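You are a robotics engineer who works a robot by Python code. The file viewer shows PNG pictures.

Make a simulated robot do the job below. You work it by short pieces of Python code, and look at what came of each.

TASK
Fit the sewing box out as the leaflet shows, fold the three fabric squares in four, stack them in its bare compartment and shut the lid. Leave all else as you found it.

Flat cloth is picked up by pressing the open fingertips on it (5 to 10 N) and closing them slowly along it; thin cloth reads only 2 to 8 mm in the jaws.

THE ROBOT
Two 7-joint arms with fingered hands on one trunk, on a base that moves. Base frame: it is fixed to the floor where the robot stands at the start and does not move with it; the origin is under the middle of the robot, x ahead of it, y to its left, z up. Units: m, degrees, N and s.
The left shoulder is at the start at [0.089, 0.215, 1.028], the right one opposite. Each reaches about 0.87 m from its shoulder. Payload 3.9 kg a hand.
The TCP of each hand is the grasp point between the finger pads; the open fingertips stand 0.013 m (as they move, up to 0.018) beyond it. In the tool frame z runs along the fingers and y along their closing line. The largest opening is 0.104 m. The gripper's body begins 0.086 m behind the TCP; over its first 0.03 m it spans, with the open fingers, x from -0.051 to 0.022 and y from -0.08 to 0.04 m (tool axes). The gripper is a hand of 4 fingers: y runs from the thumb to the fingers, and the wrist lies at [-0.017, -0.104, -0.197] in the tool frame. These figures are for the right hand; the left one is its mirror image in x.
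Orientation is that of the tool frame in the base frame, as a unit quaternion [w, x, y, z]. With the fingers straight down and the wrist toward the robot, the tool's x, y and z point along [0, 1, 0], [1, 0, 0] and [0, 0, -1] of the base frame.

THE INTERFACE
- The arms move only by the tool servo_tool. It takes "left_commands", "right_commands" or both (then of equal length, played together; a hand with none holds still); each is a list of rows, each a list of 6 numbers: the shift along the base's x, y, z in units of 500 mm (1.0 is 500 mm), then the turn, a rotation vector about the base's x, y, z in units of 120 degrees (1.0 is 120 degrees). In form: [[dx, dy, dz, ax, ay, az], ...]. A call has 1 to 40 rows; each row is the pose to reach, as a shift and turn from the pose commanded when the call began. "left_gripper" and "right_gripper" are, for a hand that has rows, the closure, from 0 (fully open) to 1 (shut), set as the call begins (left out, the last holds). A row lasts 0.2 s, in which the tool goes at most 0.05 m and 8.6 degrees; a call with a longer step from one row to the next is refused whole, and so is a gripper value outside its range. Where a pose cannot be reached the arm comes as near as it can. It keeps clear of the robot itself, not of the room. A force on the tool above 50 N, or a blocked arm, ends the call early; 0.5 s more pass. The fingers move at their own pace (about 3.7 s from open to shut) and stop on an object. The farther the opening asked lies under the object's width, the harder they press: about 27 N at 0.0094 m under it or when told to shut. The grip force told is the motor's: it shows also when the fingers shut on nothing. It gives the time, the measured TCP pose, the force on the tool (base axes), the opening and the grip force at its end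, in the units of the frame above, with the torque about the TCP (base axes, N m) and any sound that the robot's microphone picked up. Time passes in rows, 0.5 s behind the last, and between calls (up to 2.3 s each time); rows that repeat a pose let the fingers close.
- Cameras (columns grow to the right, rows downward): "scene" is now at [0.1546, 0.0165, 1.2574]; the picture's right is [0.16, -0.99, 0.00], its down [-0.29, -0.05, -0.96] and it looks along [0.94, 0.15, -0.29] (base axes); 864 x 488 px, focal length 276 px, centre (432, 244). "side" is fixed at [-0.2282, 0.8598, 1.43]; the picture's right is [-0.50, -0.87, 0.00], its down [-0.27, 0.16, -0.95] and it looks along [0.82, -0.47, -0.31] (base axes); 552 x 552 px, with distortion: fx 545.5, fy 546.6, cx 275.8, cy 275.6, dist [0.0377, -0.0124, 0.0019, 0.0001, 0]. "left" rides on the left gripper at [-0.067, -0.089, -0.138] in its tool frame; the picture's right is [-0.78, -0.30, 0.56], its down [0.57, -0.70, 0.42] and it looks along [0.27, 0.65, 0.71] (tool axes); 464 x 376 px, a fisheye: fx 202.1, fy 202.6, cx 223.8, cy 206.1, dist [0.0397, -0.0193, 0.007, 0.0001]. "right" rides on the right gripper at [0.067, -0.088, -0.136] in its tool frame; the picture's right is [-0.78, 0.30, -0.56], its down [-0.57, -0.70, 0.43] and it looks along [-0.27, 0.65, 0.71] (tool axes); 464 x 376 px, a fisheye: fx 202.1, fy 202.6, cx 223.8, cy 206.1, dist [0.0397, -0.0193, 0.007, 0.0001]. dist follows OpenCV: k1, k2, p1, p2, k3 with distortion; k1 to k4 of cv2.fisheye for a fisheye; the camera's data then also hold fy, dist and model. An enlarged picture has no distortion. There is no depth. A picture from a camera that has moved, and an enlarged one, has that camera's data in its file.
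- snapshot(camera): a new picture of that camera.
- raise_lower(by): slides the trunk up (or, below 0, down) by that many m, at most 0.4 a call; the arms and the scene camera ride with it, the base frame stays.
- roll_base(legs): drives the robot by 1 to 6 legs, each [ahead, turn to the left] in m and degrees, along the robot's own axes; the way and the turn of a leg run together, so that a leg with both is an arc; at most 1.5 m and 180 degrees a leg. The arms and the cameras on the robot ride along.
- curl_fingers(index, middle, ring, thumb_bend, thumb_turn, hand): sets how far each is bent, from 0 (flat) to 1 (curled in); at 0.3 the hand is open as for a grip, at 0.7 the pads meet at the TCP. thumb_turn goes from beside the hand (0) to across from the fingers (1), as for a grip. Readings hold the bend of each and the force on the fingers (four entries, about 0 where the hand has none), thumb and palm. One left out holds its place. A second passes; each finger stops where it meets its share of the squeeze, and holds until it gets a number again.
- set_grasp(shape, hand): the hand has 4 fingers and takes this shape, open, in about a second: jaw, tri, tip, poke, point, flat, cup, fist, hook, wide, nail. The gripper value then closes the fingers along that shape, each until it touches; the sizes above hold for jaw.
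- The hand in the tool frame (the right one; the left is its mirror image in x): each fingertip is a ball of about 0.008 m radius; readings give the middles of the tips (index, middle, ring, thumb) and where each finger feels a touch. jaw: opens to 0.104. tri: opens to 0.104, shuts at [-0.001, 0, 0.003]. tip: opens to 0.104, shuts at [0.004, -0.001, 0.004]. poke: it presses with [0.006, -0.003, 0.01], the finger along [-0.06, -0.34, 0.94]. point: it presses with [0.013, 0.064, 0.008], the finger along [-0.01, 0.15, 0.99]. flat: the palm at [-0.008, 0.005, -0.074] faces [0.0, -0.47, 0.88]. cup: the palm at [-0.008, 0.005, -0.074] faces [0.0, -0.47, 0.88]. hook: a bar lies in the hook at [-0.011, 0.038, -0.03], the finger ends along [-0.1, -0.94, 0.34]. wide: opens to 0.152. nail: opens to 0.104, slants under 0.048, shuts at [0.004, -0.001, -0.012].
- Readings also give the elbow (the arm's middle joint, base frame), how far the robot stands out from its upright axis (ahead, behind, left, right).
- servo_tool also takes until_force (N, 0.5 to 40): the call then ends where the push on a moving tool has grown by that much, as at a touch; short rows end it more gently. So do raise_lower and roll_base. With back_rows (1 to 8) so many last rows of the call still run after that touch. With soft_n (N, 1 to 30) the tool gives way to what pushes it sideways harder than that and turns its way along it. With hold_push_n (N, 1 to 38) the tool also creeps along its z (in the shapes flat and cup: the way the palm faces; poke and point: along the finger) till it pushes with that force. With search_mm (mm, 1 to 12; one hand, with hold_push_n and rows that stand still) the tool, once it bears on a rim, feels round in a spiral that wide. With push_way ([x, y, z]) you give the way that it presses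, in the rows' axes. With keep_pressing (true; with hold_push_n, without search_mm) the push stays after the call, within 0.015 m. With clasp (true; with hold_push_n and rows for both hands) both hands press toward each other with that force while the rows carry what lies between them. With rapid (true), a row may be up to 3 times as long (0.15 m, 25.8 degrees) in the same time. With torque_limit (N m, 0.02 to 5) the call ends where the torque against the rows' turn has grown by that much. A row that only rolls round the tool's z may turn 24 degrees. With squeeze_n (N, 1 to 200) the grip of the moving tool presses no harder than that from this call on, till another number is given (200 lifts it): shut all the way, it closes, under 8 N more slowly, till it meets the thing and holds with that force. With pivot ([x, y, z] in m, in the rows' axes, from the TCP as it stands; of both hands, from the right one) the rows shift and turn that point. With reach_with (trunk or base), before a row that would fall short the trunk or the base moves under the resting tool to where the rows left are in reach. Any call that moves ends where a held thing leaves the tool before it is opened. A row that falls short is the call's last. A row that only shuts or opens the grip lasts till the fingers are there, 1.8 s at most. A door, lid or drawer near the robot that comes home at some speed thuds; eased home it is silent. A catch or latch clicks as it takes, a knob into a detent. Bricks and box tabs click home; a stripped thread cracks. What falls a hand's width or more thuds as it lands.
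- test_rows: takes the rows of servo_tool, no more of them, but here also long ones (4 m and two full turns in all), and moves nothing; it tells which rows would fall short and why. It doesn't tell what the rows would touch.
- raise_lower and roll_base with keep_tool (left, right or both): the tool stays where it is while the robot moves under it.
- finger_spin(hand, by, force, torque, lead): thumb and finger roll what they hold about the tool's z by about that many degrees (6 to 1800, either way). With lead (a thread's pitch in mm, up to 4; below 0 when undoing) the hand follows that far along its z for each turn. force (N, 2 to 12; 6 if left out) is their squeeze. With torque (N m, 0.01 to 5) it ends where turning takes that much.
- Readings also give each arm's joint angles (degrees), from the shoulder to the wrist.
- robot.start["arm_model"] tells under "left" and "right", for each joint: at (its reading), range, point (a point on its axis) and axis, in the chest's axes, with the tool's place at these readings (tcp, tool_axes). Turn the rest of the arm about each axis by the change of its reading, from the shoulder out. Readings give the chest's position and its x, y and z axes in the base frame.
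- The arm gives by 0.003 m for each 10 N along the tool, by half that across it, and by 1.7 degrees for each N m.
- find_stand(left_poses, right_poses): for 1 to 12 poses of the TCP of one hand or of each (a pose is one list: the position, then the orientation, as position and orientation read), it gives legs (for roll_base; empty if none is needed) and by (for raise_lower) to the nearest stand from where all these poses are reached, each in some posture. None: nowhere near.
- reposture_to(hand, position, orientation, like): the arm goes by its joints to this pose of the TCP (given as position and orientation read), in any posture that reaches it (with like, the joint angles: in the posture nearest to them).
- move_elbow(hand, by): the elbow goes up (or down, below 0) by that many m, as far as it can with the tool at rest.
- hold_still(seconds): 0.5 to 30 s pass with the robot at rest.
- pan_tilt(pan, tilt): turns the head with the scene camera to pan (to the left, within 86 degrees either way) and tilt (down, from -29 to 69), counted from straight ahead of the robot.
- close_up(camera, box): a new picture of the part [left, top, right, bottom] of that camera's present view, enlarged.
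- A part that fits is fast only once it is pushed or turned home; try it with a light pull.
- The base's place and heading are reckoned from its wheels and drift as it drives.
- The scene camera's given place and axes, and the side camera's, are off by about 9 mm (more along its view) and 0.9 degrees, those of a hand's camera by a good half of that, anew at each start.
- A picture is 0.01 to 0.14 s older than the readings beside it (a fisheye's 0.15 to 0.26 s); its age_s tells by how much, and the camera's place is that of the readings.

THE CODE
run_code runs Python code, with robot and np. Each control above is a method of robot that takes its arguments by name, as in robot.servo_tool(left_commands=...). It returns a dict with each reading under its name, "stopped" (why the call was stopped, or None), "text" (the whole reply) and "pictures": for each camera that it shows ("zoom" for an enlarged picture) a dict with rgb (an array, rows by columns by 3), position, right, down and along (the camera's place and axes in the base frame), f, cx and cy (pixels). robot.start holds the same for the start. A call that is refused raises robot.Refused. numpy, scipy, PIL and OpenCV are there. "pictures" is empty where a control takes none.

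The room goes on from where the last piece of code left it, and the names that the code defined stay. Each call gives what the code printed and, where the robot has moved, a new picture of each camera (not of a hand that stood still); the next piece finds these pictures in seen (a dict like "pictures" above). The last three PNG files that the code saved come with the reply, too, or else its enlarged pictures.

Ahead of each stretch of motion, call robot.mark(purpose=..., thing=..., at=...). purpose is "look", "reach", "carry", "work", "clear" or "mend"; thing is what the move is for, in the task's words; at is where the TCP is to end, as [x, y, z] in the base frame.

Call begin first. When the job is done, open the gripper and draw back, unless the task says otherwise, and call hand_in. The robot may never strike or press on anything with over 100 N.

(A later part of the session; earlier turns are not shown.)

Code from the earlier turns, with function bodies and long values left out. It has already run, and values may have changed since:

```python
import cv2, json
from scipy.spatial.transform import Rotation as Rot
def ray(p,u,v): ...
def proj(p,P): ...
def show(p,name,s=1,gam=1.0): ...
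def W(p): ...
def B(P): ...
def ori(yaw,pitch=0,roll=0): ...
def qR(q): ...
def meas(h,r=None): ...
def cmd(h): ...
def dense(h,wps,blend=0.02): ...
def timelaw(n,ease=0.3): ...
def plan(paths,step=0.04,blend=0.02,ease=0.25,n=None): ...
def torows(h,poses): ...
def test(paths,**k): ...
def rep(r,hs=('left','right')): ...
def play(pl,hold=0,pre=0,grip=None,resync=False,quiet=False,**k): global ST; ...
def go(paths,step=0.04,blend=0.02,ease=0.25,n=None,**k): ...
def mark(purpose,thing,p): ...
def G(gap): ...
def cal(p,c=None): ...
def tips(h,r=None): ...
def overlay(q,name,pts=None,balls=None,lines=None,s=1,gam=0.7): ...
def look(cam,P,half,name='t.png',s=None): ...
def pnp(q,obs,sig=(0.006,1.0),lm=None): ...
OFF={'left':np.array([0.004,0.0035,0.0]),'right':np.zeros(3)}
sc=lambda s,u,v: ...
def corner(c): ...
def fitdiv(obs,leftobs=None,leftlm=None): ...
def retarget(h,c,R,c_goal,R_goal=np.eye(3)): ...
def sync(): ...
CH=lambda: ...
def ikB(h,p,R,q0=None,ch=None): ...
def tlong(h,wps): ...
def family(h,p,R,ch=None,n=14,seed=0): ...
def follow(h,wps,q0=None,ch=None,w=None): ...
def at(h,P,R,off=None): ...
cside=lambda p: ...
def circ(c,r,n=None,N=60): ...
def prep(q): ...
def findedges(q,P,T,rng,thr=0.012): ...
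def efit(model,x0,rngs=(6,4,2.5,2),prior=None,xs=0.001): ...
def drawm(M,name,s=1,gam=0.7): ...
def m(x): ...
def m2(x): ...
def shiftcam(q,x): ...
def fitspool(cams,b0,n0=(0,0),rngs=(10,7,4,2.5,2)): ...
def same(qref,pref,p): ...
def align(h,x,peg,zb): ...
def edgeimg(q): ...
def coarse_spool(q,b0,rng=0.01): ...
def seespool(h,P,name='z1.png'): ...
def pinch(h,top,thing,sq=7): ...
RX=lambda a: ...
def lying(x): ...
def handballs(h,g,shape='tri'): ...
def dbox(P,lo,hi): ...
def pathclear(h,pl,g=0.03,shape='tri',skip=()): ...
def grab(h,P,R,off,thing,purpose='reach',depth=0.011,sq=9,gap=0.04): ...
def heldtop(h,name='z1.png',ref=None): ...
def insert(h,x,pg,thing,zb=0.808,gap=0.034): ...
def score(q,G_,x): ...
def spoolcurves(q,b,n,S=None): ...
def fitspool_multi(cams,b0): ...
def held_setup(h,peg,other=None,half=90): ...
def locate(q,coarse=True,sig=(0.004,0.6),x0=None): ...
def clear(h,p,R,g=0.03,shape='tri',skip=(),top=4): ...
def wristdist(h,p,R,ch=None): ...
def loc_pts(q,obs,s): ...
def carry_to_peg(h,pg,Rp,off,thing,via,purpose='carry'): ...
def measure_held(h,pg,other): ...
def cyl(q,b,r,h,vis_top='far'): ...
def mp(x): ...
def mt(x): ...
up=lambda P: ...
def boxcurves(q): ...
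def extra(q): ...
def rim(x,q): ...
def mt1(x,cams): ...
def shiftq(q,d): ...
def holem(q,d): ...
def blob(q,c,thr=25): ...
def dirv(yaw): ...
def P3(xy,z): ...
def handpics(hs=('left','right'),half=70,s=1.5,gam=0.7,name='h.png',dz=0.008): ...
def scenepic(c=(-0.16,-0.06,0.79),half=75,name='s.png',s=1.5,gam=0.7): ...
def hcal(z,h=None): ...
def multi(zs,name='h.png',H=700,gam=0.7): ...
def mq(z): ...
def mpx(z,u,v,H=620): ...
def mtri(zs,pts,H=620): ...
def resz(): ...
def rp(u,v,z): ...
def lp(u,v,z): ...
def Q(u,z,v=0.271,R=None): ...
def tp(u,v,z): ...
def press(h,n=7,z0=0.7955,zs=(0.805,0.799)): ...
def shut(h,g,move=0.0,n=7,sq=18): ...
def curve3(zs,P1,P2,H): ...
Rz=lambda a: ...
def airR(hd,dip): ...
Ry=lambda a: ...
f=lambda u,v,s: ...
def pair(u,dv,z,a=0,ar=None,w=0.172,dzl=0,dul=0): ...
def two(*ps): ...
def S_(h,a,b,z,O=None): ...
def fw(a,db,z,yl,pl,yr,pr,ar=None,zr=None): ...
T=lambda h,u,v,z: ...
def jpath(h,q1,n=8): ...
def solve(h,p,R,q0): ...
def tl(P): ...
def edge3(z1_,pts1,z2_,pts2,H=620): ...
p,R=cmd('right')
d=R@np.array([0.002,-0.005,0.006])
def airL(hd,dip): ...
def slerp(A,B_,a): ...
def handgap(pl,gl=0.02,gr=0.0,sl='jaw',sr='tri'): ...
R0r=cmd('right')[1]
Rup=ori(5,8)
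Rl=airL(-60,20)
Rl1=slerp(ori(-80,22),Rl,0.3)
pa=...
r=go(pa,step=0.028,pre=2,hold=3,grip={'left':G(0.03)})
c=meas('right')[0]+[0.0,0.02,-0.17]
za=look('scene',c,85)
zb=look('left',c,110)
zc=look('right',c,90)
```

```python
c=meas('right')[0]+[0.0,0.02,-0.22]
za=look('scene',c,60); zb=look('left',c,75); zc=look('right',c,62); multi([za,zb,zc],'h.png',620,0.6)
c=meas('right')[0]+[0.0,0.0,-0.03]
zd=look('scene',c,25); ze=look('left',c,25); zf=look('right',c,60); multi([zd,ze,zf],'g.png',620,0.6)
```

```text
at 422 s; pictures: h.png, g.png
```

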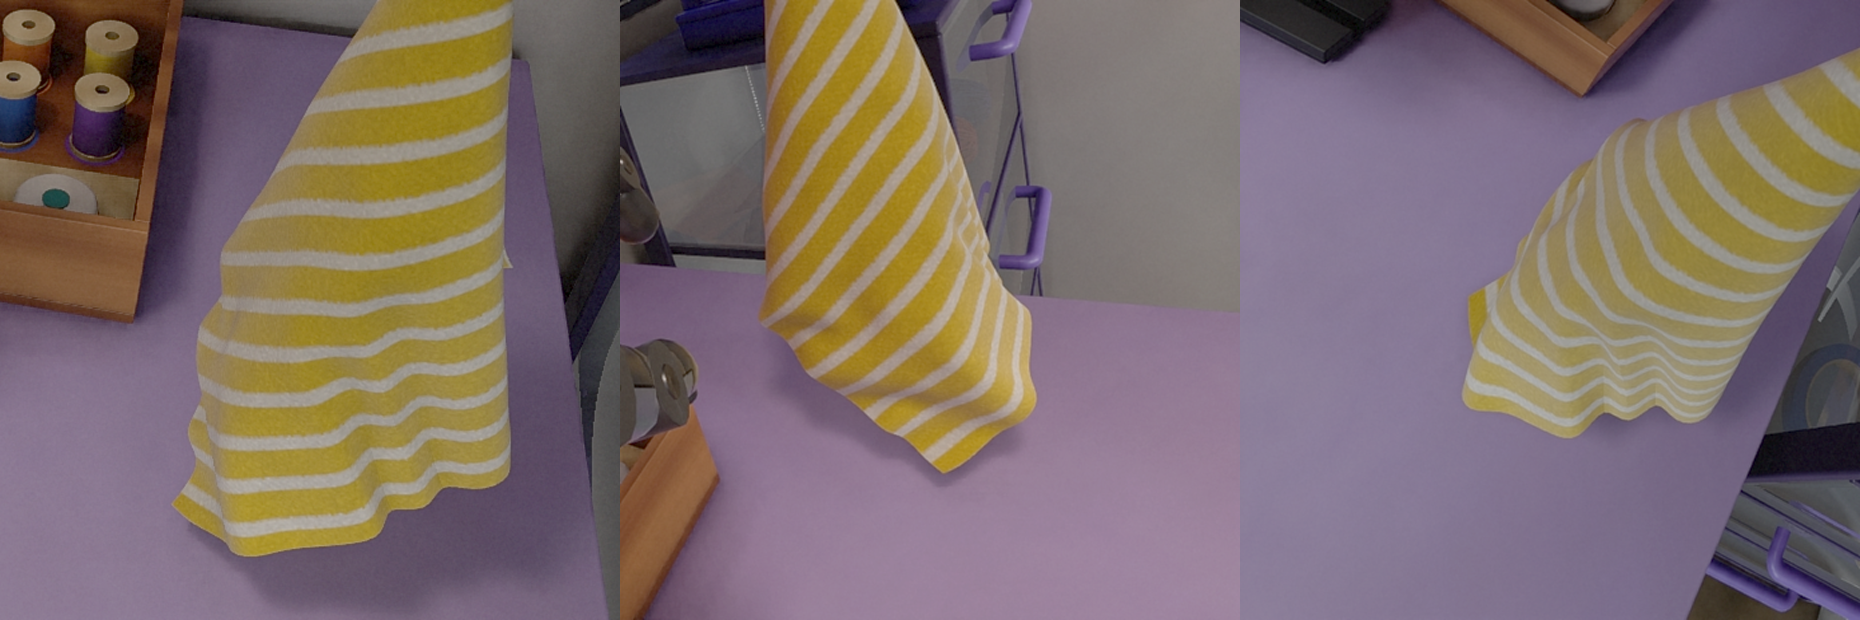

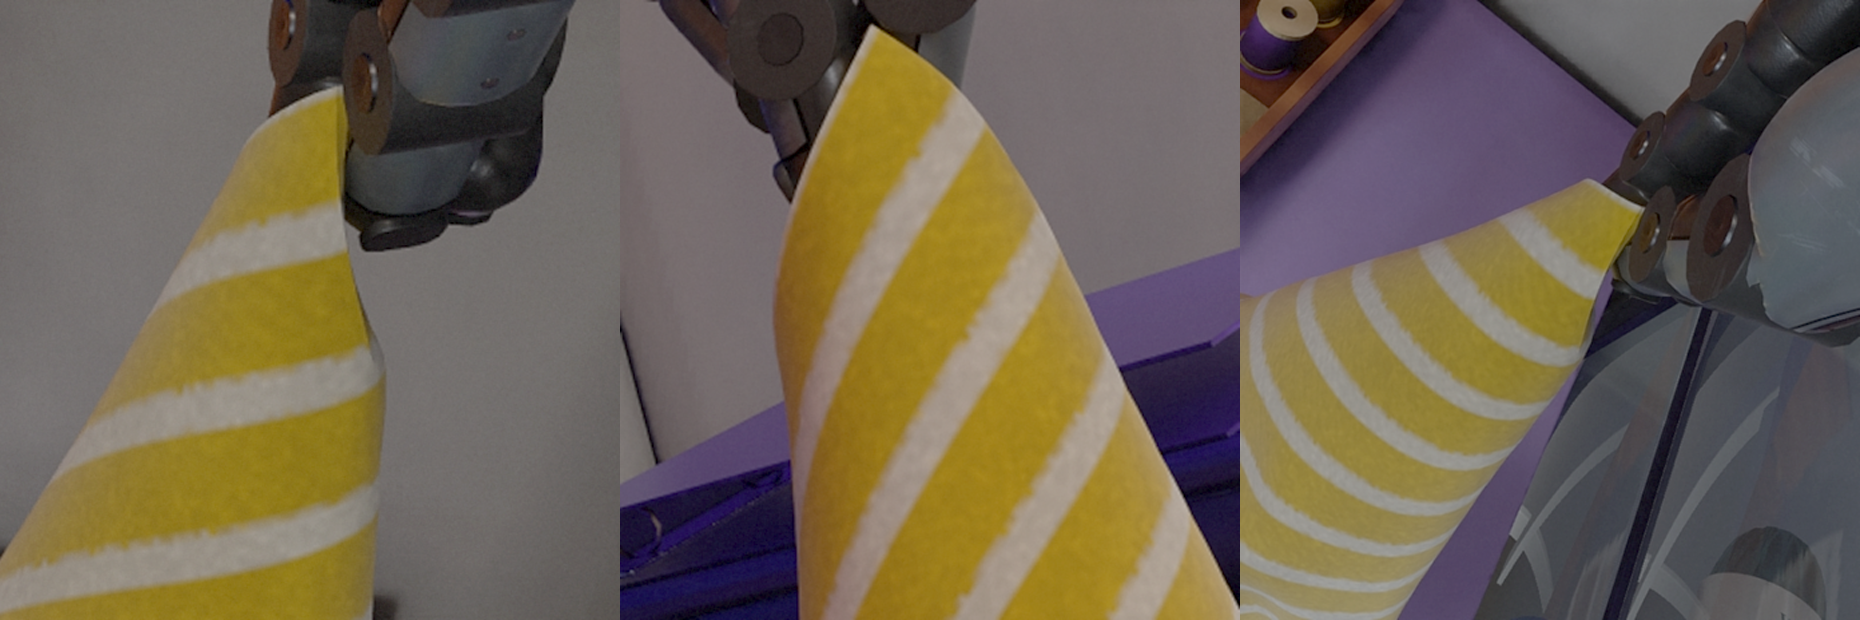

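```python
p0=meas('right')[0]+OFF['right']
o,d=ray(mq(za),*mpx(za,510,266))
for t in np.arange(0.60,0.78,0.02):
    P=o+d*t; print(P.round(3),(P-p0).round(3),np.linalg.norm(P-p0).round(3), (proj(mq(zb),P)*620/464).round(0)+[620,0],(proj(mq(zc),P)*620/464).round(0)+[1240,0])
print('C',mtri([za,zb,zc],[(173,503),(945,472),(1468,297)]))
print('lobe',mtri([za,zb,zc],[(240,553),(1030,415),(1468,405)]))
print('left',mtri([za,zb,zc],[(222,258),(762,322),(1625,125)]))
print('right',mtri([za,zb,zc],[(505,480),None,(1700,420)]))
for yw in (-135,-150,190):
    print(yw,tlong('right',[((-0.11,-0.085,1.14),ori(5+(yw-5)*a,8*(1-a))) for a in (0.25,0.5,0.75,1)]))
```

```text
[-0.111 -0.135  0.963] [-0.014 -0.041 -0.166] 0.172 [888. 136.] [1782.  303.]
[-0.097 -0.14   0.95 ] [ 0.001 -0.046 -0.179] 0.185 [870. 154.] [1791.  283.]
[-0.082 -0.144  0.937] [ 0.015 -0.051 -0.193] 0.2 [853. 170.] [1800.  267.]
[-0.068 -0.149  0.924] [ 0.029 -0.056 -0.206] 0.215 [837. 185.] [1807.  252.]
[-0.054 -0.154  0.91 ] [ 0.044 -0.06  -0.219] 0.231 [823. 199.] [1814.  238.]
[-0.04  -0.158  0.897] [ 0.058 -0.065 -0.232] 0.248 [810. 211.] [1820.  226.]
[-0.025 -0.163  0.884] [ 0.072 -0.07  -0.245] 0.265 [797. 223.] [1825.  215.]
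[-0.011 -0.168  0.871] [ 0.087 -0.075 -0.258] 0.282 [786. 234.] [1830.  205.]
[ 0.003 -0.173  0.858] [ 0.101 -0.079 -0.272] 0.3 [775. 244.] [1834.  197.]
[ 0.018 -0.177  0.845] [ 0.115 -0.084 -0.285] 0.318 [765. 254.] [1838.  188.]
C (array([-0.1394, -0.0269,  0.8146]), array([2.1, 2.1, 4. ]))
lobe (array([-0.1765, -0.057 ,  0.837 ]), array([0.7, 1.3, 1.6]))
left (array([-0.0545, -0.0325,  0.893 ]), array([3.2, 1.6, 2.9]))
right (array([-0.1446, -0.153 ,  0.8757]), array([1.8, 1.8]))
-135 every row is in reach
-150 right hand would fall short: row 4 (row 4: joint 5, 6 at its end (1 is at the shoulder); short by 0.002 m and 15.0 degrees; the last pose is in reach with the trunk moved by 0.05 m; with reach_with the robot looks for a place from which the rows are in reach)
190 right hand would fall short: row 4 (row 4: joint 5, 6, 7 at its end (1 is at the shoulder); short by 0.002 m and 31.0 degrees; the last pose is in reach with the trunk moved by 0.1 m; with reach_with the robot looks for a place from which the rows are in reach)
at 422 s; pictures: scene, side
```

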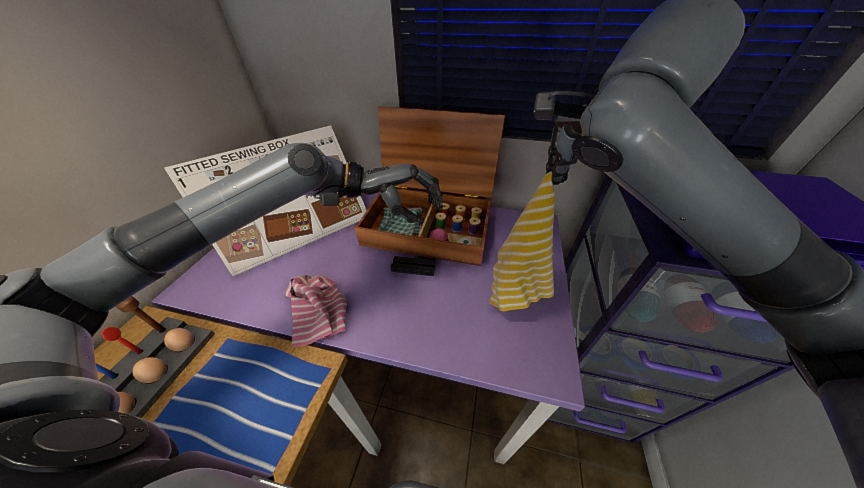

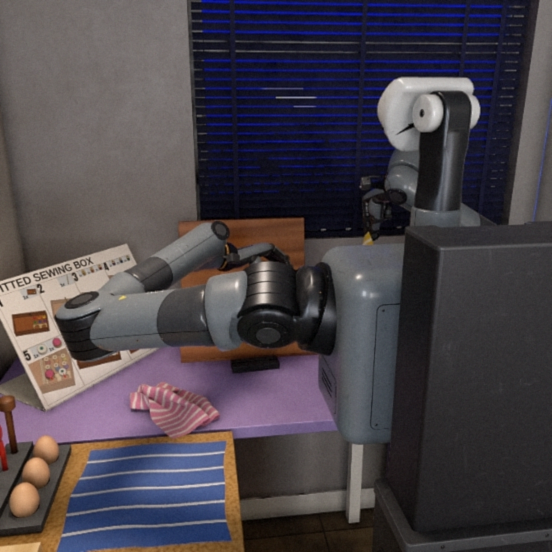

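```python
wp=[(np.array([-0.12,-0.09,1.14]),ori(60,6)),(np.array([-0.135,-0.09,1.145]),ori(115,4))]
t_=tlong('right',wp); print(t_)
if t_.startswith('every'):
    mark('mend','yellow fabric square',wp[-1][0])
    r=go({'right':wp},step=0.035,ease=0.4,hold=3)
```

```text
every row is in reach
t 428.5 stopped None chest [-0.6696 -0.0109  1.1501]
  right p [-0.1352 -0.0901  1.1455] yaw 114.7 z [-0.025  0.063 -0.998] off [-0.2 -0.1  0.5] F [-0.1  0.1  0. ] gap 0.0 grip 17.9 ff [0.0, 0.0, 0.1, 0.0, 0.0, 0.1] 
    q [74.0, 48.1, -29.4, 87.4, 120.0, -103.4, -47.9] elbow [-0.32 -0.37  1.16]
  >> left_mean force: [-0.12, -0.26, -0.13]
  >> right_mean force: [-0.25, 0.18, -0.11]
  >> right joints allow a turn about the tool's z of: [250.0, -50.0]
at 429 s; pictures: scene, right, side
```

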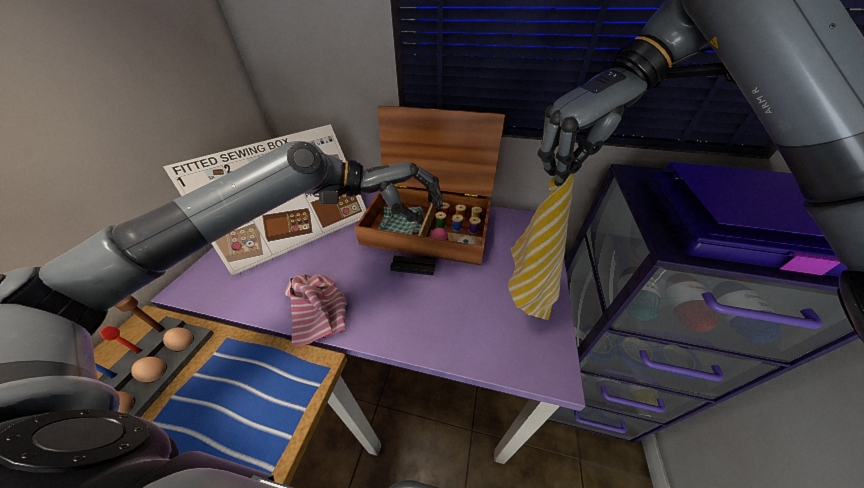

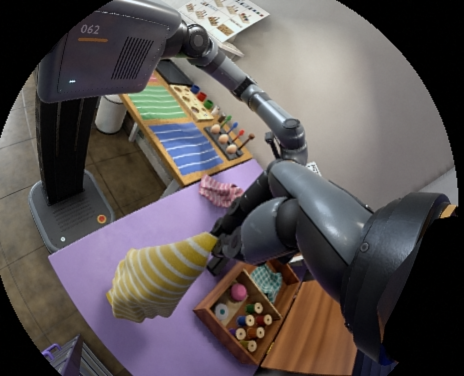

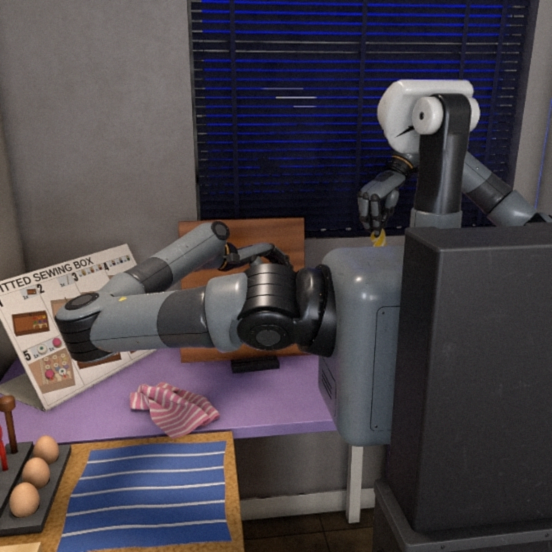

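```python
c=meas('right')[0]+[0.02,0.03,-0.22]
za=look('scene',c,60); zb=look('left',c,85); zc=look('right',c,62); multi([za,zb,zc],'h.png',620,0.6)
```

```text
at 429 s; pictures: h.png
```

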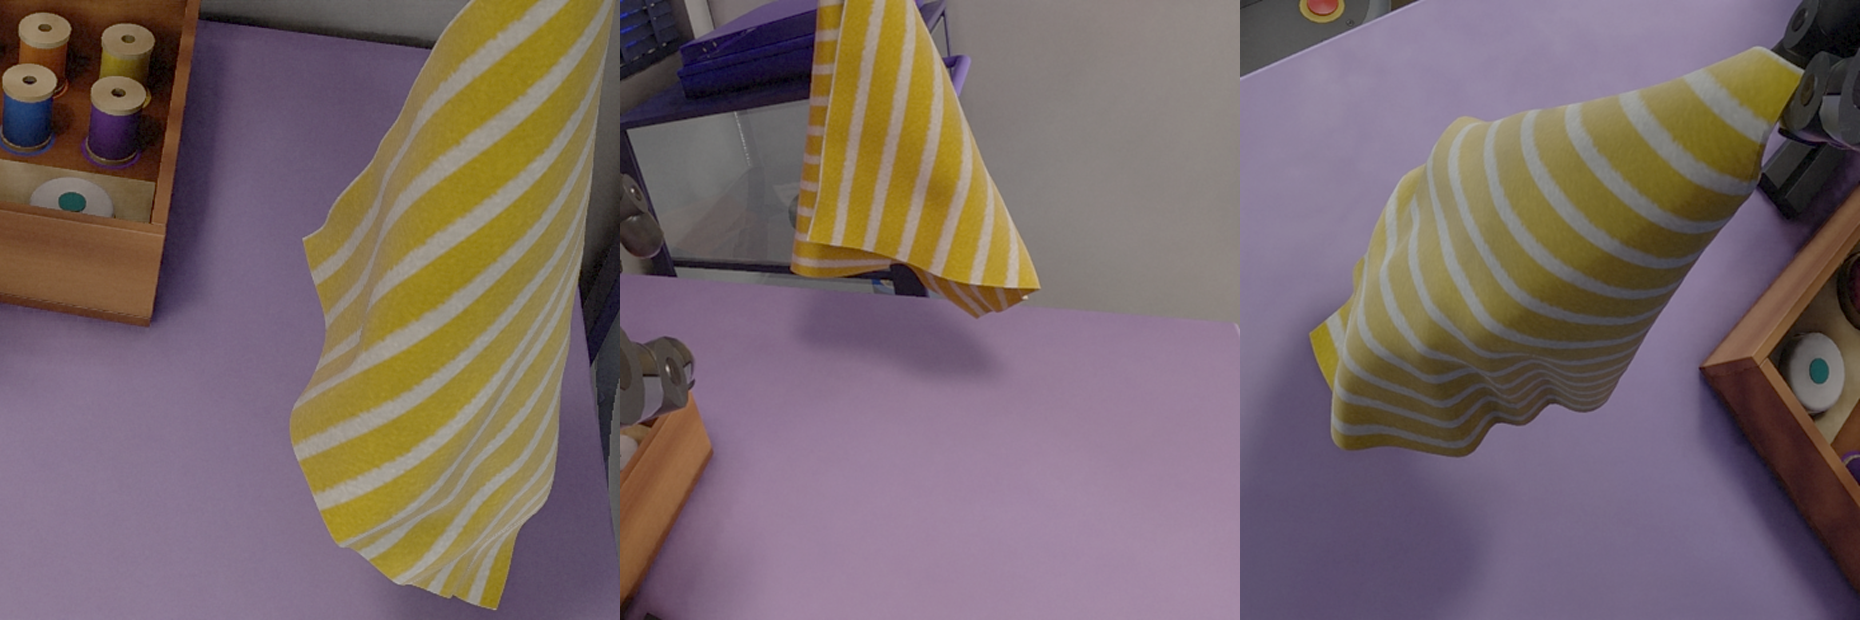

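```python
p0=meas('right')[0]+OFF['right']; print(p0)
for n,pts in dict(D=[(303,238),(808,241),None],s1=[(315,280),(845,247),None],s2=[(326,313),(872,252),None],s3=[(325,365),(903,258),None],s4=[(295,410),(980,285),None],s5=[(297,450),(1015,287),None]).items():
    P,e=mtri([za,zb,zc],pts); print(n,P,(P-p0).round(3),e)
zb2=look('left',(-0.08,-0.04,0.93),35); za2=look('scene',(-0.08,-0.04,0.93),25); multi([za2,zb2],'h.png',800,0.55)
o,d=ray(mq(zb),*mpx(zb,793,270))
for t in np.arange(0.30,0.46,0.02): P=o+d*t; print((P-p0).round(3),np.linalg.norm(P-p0).round(3),(proj(mq(zc),P)*620/464+[1240,0]).round(0))
print(mtri([za,zb,zc],[None,(793,270),(1600,408)]))
```

```text
[-0.1332 -0.0938  1.145 ]
D [-0.102  -0.0519  0.9516] [ 0.031  0.042 -0.193] [0.4 0.4]
s1 [-0.1209 -0.0577  0.9456] [ 0.012  0.036 -0.199] [1.9 1.9]
s2 [-0.1339 -0.0629  0.9401] [-0.001  0.031 -0.205] [2.8 2.8]
s3 [-0.1514 -0.0652  0.933 ] [-0.018  0.029 -0.212] [0.3 0.3]
s4 [-0.1852 -0.0515  0.9328] [-0.052  0.042 -0.212] [7.4 7.4]
s5 [-0.2005 -0.0537  0.9305] [-0.067  0.04  -0.215] [6.3 6.3]
[ 0.024  0.085 -0.187] 0.207 [1724.  176.]
[ 0.032  0.07  -0.198] 0.212 [1702.  212.]
[ 0.039  0.055 -0.208] 0.219 [1680.  250.]
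[ 0.047  0.039 -0.218] 0.227 [1657.  288.]
[ 0.054  0.024 -0.229] 0.236 [1633.  328.]
[ 0.062  0.009 -0.239] 0.247 [1609.  368.]
[ 0.069 -0.007 -0.25 ] 0.259 [1584.  410.]
[ 0.077 -0.022 -0.26 ] 0.272 [1559.  453.]
[ 0.084 -0.037 -0.271] 0.286 [1533.  498.]
(array([-0.0628, -0.0967,  0.8983]), array([2.8, 2.8]))
at 429 s; pictures: h.png
```

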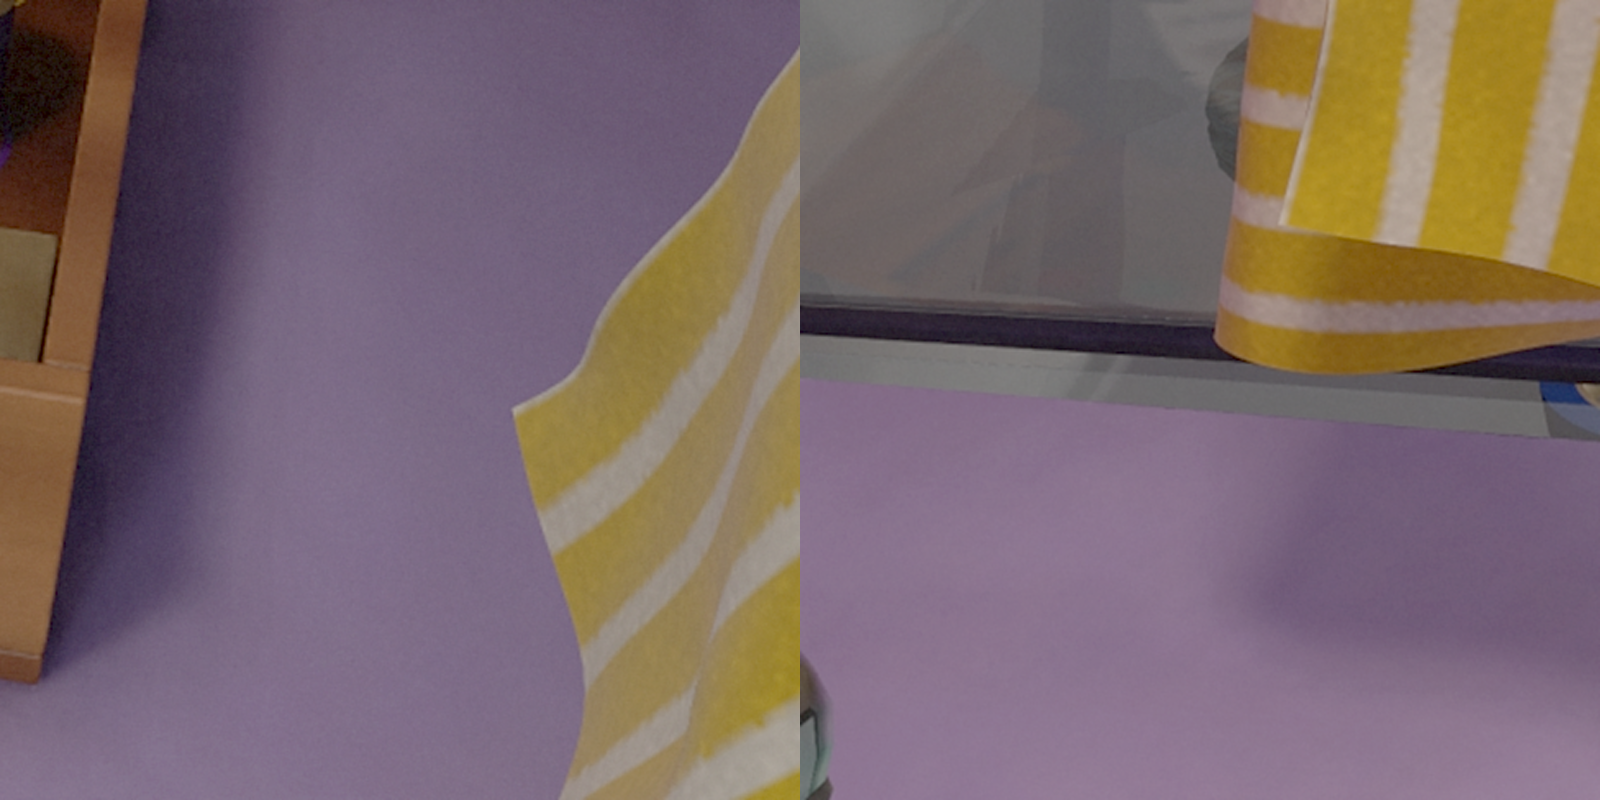

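```python
for P,e in edge3(za2,[(513,409),(578,370),(610,295),(735,155),(795,55)],zb2,[(1282,225),(1300,130),(1332,0),(1350,-80)],800): print(P.round(3),round(e,4))
print(mtri([za2,zb2],[(545,535),(1402,245)],800),mtri([za2,zb2],[(585,668),(1527,262)],800))
Rl=airL(-128,18); fd=dirv(18); nin=dirv(-72)
Dp=np.array([-0.102,-0.052,0.9516])
tg=Dp-0.016*fd+[0,0,0.017]-0.004*nin+[0,-0.003,0]-OFF['left']; pre=tg+0.05*fd-0.005*nin
pa={'left':[(np.array([-0.075,0.04,0.995]),slerp(cmd('left')[1],Rl,0.6)),(pre,Rl)]}
follow('left',pa['left']+[(tg,Rl)]); pathclear('left',plan(pa)['left'],0.026,'jaw'); _=test(pa); print(pre,tg)
```

```text
[-0.102 -0.052  0.952] 0.0
[-0.105 -0.058  0.963] 0.0
[-0.113 -0.058  0.983] 0.0
[-0.113 -0.068  1.001] 0.0057
[-0.108 -0.072  1.005] 0.0123
(array([-0.1175, -0.0577,  0.945 ]), array([0.1, 0.1])) (array([-0.1333, -0.0644,  0.9384]), array([0., 0.]))
    [-0.11  0.12  1.03] [ 32.  72. -24. 115. 120. -40. -17.] 0.0 elbow [-0.48  0.47  1.09]
    [-0.09  0.08  1.01] [ 42.  61. -32. 103. 121. -47.  -8.] 0.0 elbow [-0.43  0.44  1.07]
    [-0.08  0.02  0.99] [ 50.  48. -38.  87. 125. -55.   1.] 0.0 elbow [-0.38  0.39  1.05]
    [-0.09 -0.05  0.97] [ 52.  39. -43.  81. 128. -55.  10.] 0.0 elbow [-0.36  0.35  1.04]
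    [-0.12 -0.06  0.97] [ 49.  42. -44.  90. 127. -50.  13.] 0.0 elbow [-0.37  0.36  1.03]
{'front': (93, 6, 10), 'rwall': (93, 6, 10), 'div': (116, 11, 10), 'table': (152, 19, 10), 'floor': (168, 19, 7), 'holder': (195, 19, 4)}
11 rows: every row is in reach
left fingertips at the last pose, as now bent (base frame): [[0.787, 0.065, 0.979], [0.792, 0.068, 0.96], [0.8, 0.073, 0.942], [0.767, 0.107, 0.97]]
[-0.0754 -0.0399  0.9711] [-0.1215 -0.0601  0.9711]
at 429 s; pictures: scene, side
```

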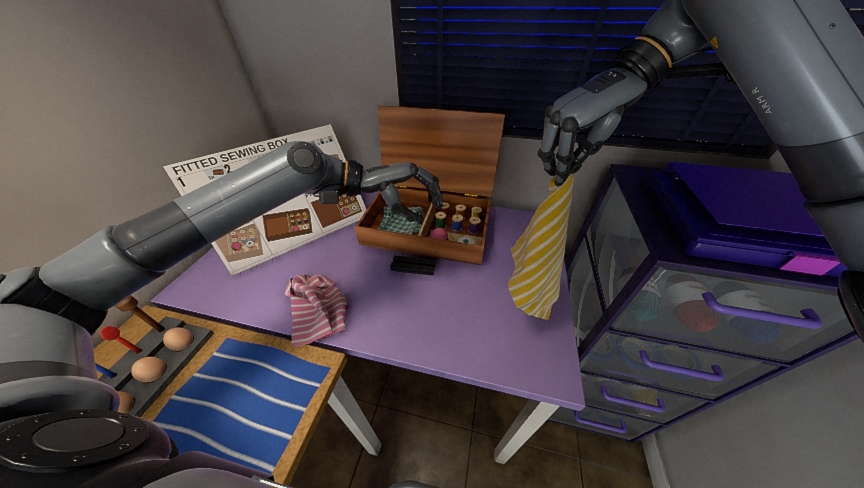

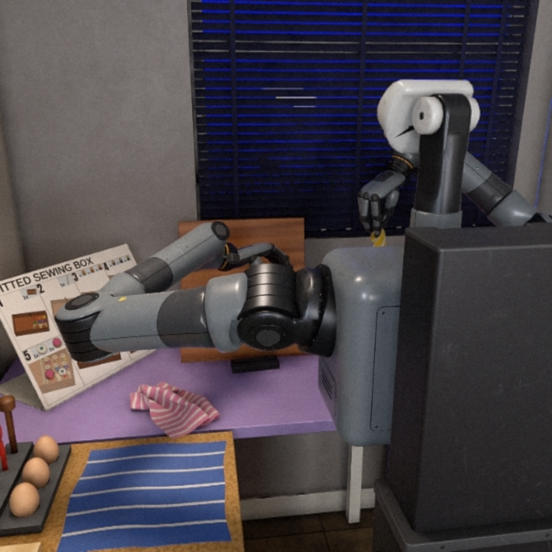

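```python
tg=np.array([-0.122,-0.063,0.961])-0.004*nin-OFF['left']; pre=tg+0.052*fd-0.004*nin
pa={'left':[(np.array([-0.075,0.04,0.99]),slerp(cmd('left')[1],Rl,0.6)),(pre,Rl)]}
mark('mend','yellow fabric square',pre)
ST=robot.set_grasp(shape='tri',hand='left')
r=go(pa,step=0.024,hold=1,grip={'left':G(0.026)})
c=np.array([-0.10,-0.055,0.96])
za=look('scene',c,25); zb=look('left',c,55); zc=look('right',c,40); multi([za,zb,zc],'h.png',620,0.55)
```

```text
t 433.7 stopped None chest [-0.6691 -0.0111  1.1531]
  left p [-0.0784 -0.044   0.9637] yaw -37.8 z [-0.583 -0.751 -0.31 ] off [-0.4 -0.6  0.2] F [0.2 0.6 0.1] gap 0.0251 grip 0.1 ff [0.1, 0.0, 0.1, 0.0, 0.0, 0.1] 
    q [52.6, 36.7, -42.3, 75.3, 128.1, -57.5, 7.1] elbow [-0.35  0.33  1.04]
  >> left joints allow a turn about the tool's z of: [50.0, -110.0]
at 434 s; pictures: scene, left, side, h.png
```

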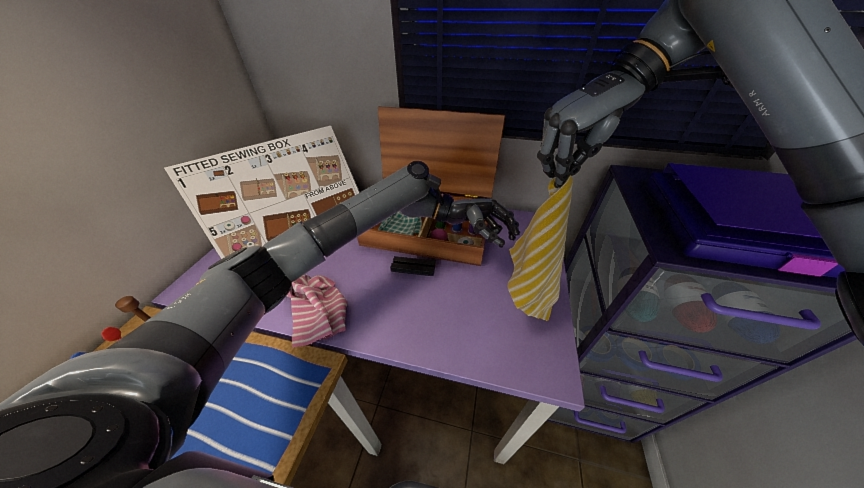

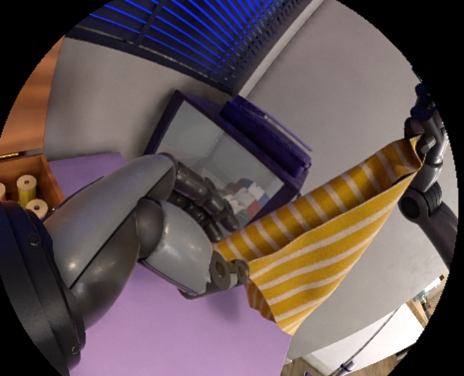

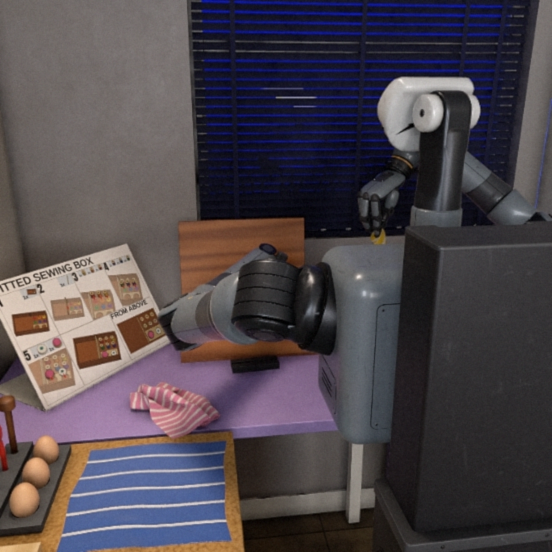

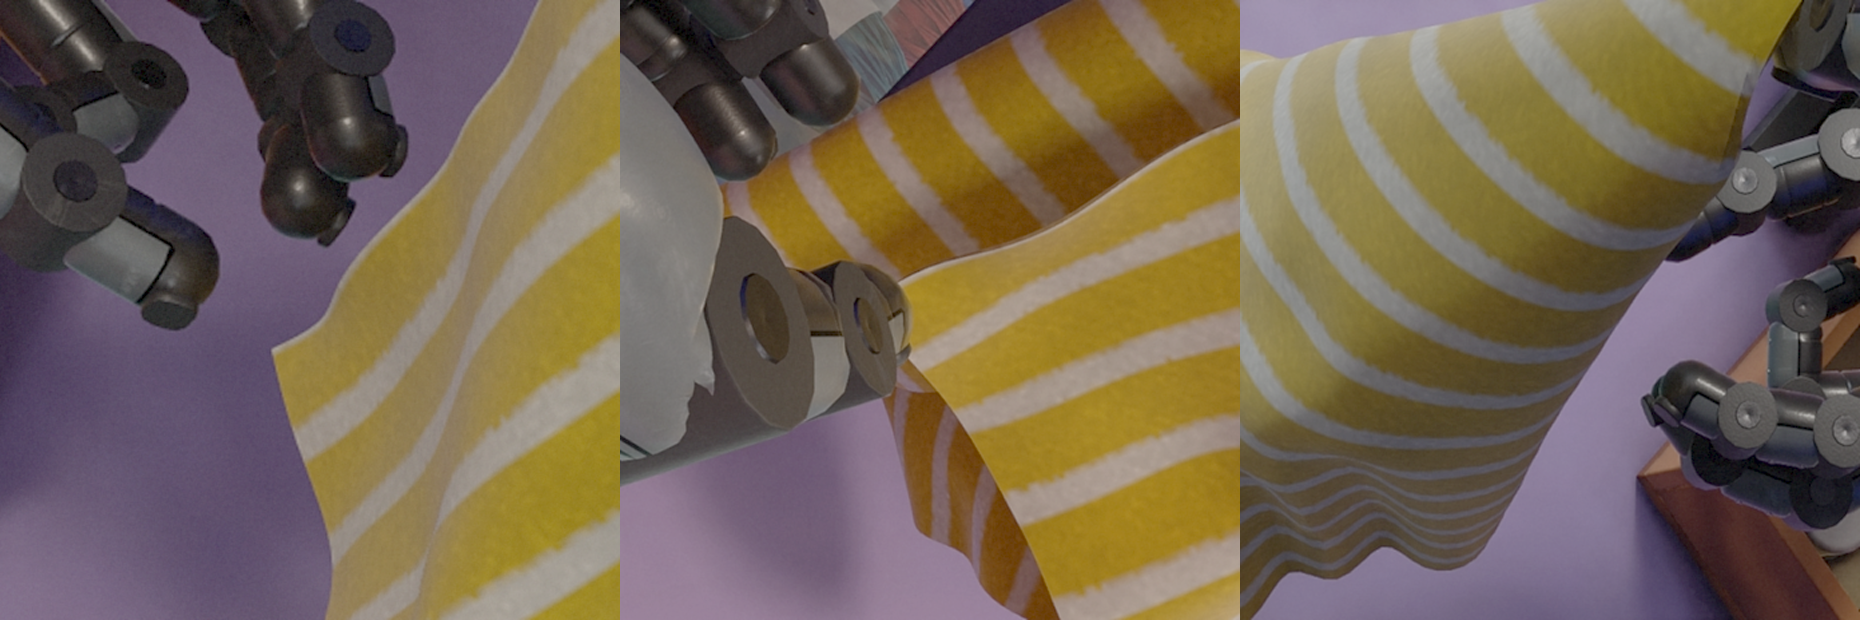

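```python
def ov(zs_,sets,name='h.png',H=620):
    ims=[]
    for z in zs_:
        q=mq(z); im=(255*(z['rgb']/255.)**0.55).astype(np.uint8).copy()
        for P,col in sets:
            for t_ in P:
                dd=(t_-q['position'])@q['along']
                if dd>0.02: cv2.circle(im,tuple(int(round(a)) for a in proj(q,t_)),int(0.008*q['f']/dd),col,1)
        ims.append(dict(rgb=im))
    multi(ims,name,H,1.0)
t0=(tips('left')+OFF['left'])[[0,1,3]]
ov([za,zb,zc],[(t0,(0,255,0)),(t0+tg-pre,(255,0,0))])
for P,e in edge3(za,[(273,350),(325,315),(355,255),(445,170),(500,75)],zb,[(860,300),(905,280),(950,262),(1000,252),(1060,222),(1140,170),(1200,135),(1240,120)]): print(P.round(3),round(e,4),(Rl.T@(P-tg-OFF['left'])).round(3))
for a,b in [((303,440),(915,355)),((335,548),(950,418))]:
    P,e=mtri([za,zb],[a,b]); print(P,e,(Rl.T@(P-tg-OFF['left'])).round(3))
```

```text
[-0.1   -0.051  0.952] 0.0015 [ 0.015  0.013 -0.016]
[-0.104 -0.057  0.963] 0.0 [ 0.003  0.014 -0.014]
[-0.111 -0.058  0.983] 0.0001 [-0.018  0.009 -0.015]
[-0.116 -0.067  1.007] 0.0001 [-0.045  0.01  -0.013]
[-0.117 -0.069  1.022] 0.0046 [-0.06   0.012 -0.015]
[-0.1153 -0.0579  0.9467] [1.7 1.7] [ 0.015  0.005 -0.001]
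[-0.1301 -0.065   0.937 ] [1.3 1.3] [ 0.02  -0.002  0.016]
at 434 s; pictures: h.png
```

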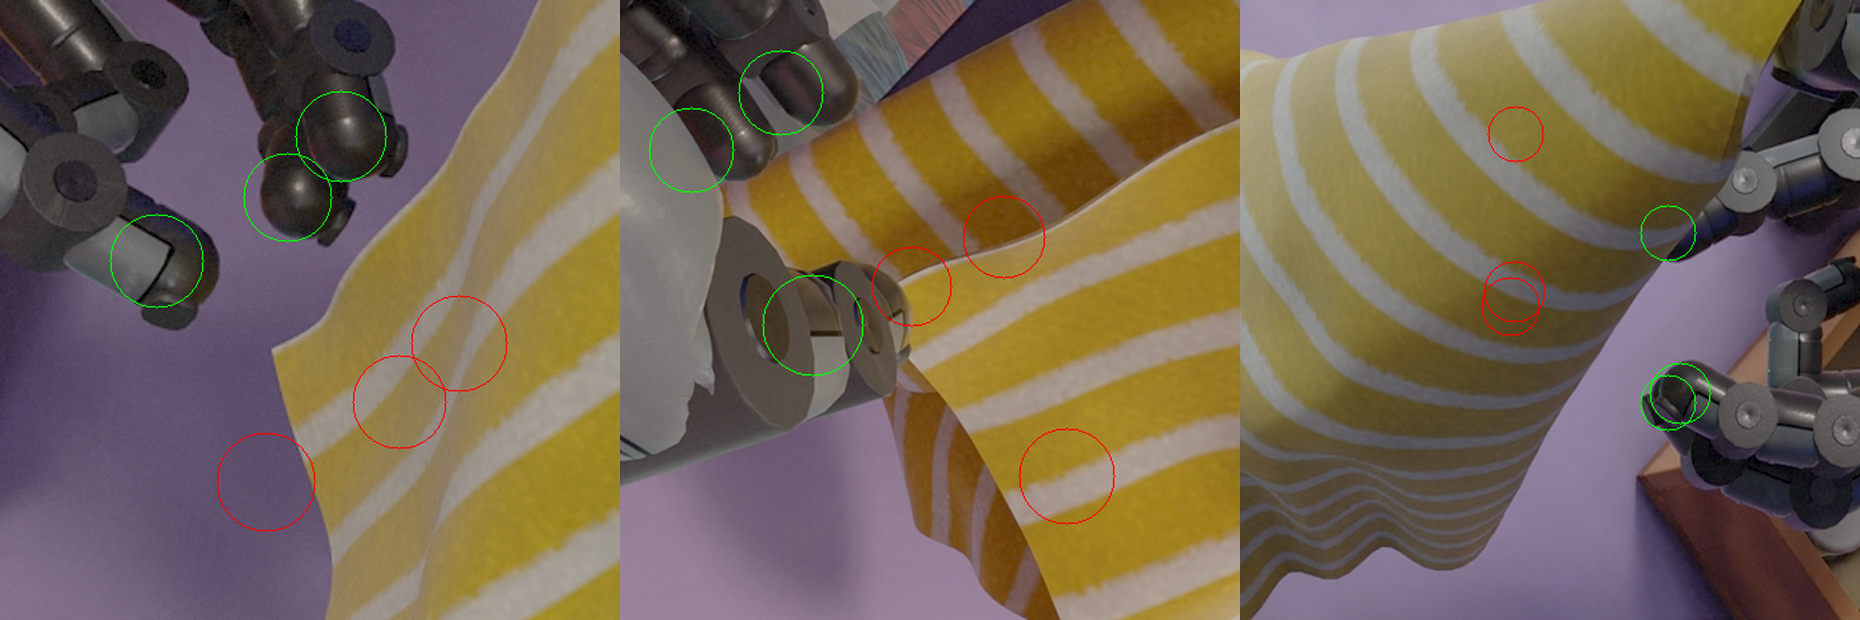

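```python
tg2=tg+0.002*nin
mark('mend','yellow fabric square',tg2)
r=go({'left':[(tg2+0.026*fd+0.001*nin,Rl),(tg2,Rl)]},step=0.014,blend=0.008,hold=1,quiet=True)
c=meas('left')[0]+OFF['left']
za=look('scene',c,22); zb=look('left',c,55); multi([za,zb],'h.png',700,0.55)
```

```text
at 435 s; pictures: scene, left, side, h.png
```

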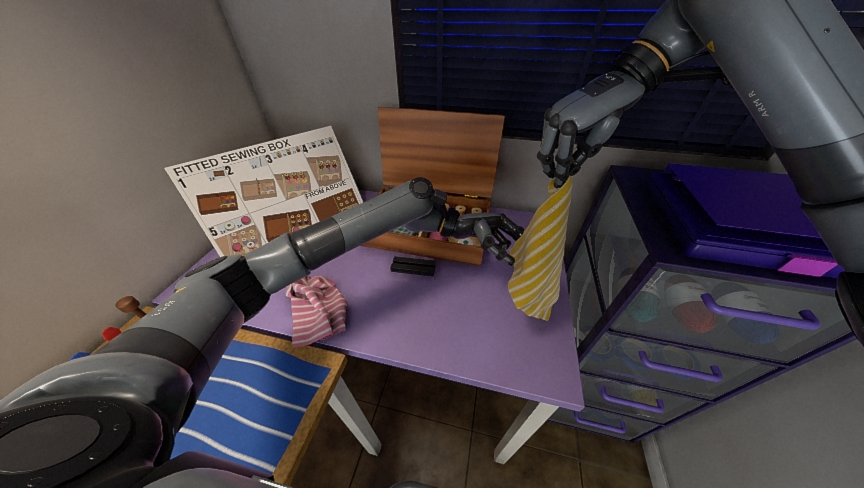

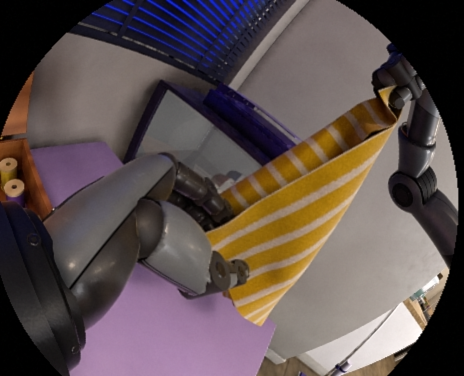

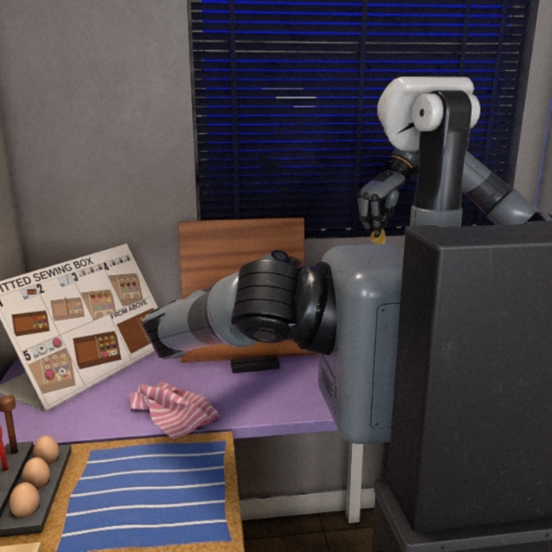

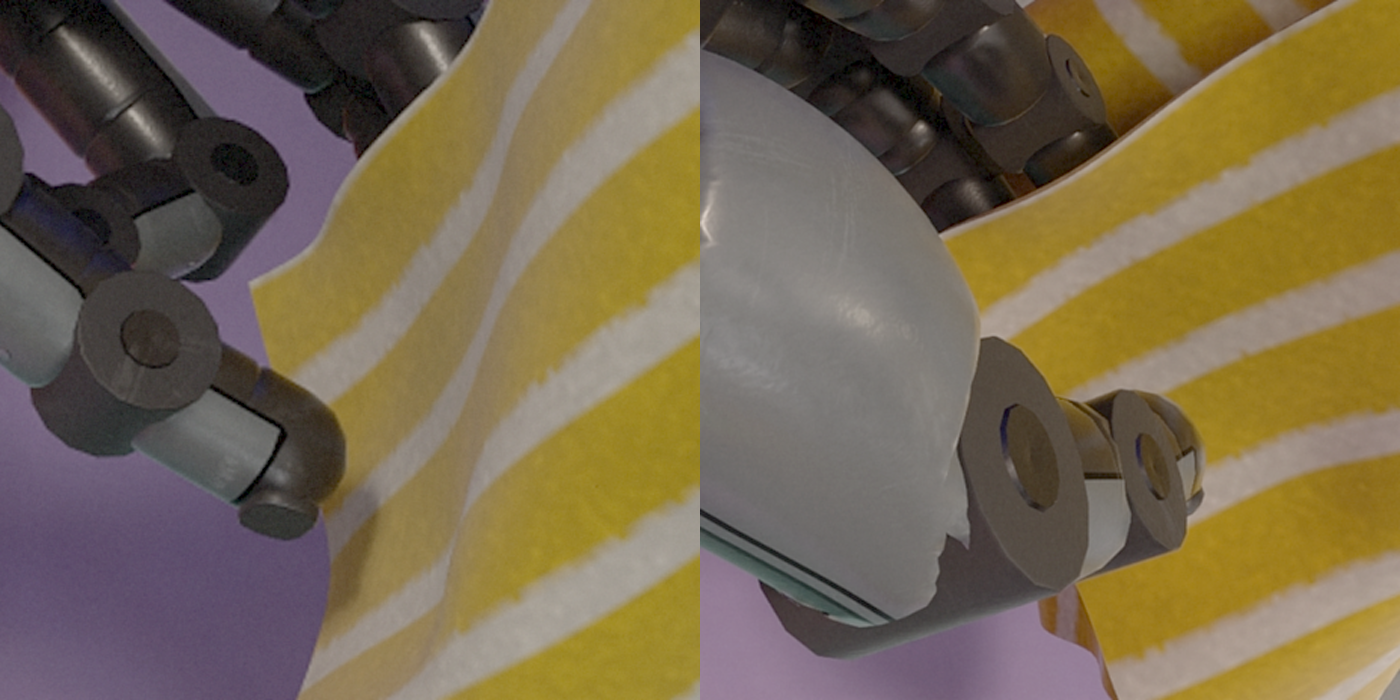

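```python
p,R=cmd('left'); d=R@np.array([0,0.001,0.0])
r=play({'left':[(p+d,R)]*5},grip={'left':1},squeeze_n=18,quiet=True); print(r['left_grasp_force'],r['left_finger_gap'])
RL=Ry(10)@ori(-12); RR=Ry(10)@ori(12)
pa={'left':[(np.array([-0.135,0.015,0.985]),slerp(R,RL,0.4)),(np.array([-0.165,0.07,1.035]),slerp(R,RL,0.75)),(np.array([-0.19,0.088,1.078]),RL)],
    'right':[(np.array([-0.145,-0.10,1.135]),ori(75,2)),(np.array([-0.17,-0.11,1.105]),Ry(5)@ori(38)),(np.array([-0.19,-0.115,1.078]),RR)]}
print(handgap(plan(pa,step=0.035),0,0,'tri','tri')); t_=test(pa,step=0.035)
if t_['text'].startswith('every') and r['left_grasp_force']>12:
    mark('mend','yellow fabric square',pa['left'][-1][0])
    r=go(pa,step=0.035,hold=2)
    z1=look('scene',(-0.185,-0.02,0.93),100); show(z1,'a.png',1.3,0.7)
    zl=look('left',(-0.18,0.0,0.93),120); zr=look('right',(-0.18,-0.03,0.93),120); multi([zl,zr],'h.png',700)
```

```text
9.7 0.0
[(0.129, 0.183), (0.129, 0.182), (0.129, 0.181), (0.13, 0.18), (0.133, 0.18), (0.134, 0.18), (0.136, 0.182), (0.136, 0.184), (0.137, 0.187), (0.135, 0.186), (0.133, 0.184), (0.132, 0.184), (0.131, 0.185), (0.131, 0.187), (0.133, 0.191), (0.134, 0.193), (0.109, 0.194), (0.088, 0.196), (0.072, 0.198), (0.061, 0.201), (0.055, 0.202), (0.052, 0.203)]
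22 rows: every row is in reach
left fingertips at the last pose, as now bent (base frame): [[0.72, 0.243, 1.074], [0.73, 0.258, 1.073], [0.743, 0.275, 1.134], [0.717, 0.256, 1.076]]
right fingertips at the last pose, as now bent (base frame): [[0.651, 0.068, 1.074], [0.644, 0.051, 1.076], [0.647, 0.029, 1.141], [0.643, 0.061, 1.076]]
at 437 s; pictures: scene, left, side
```

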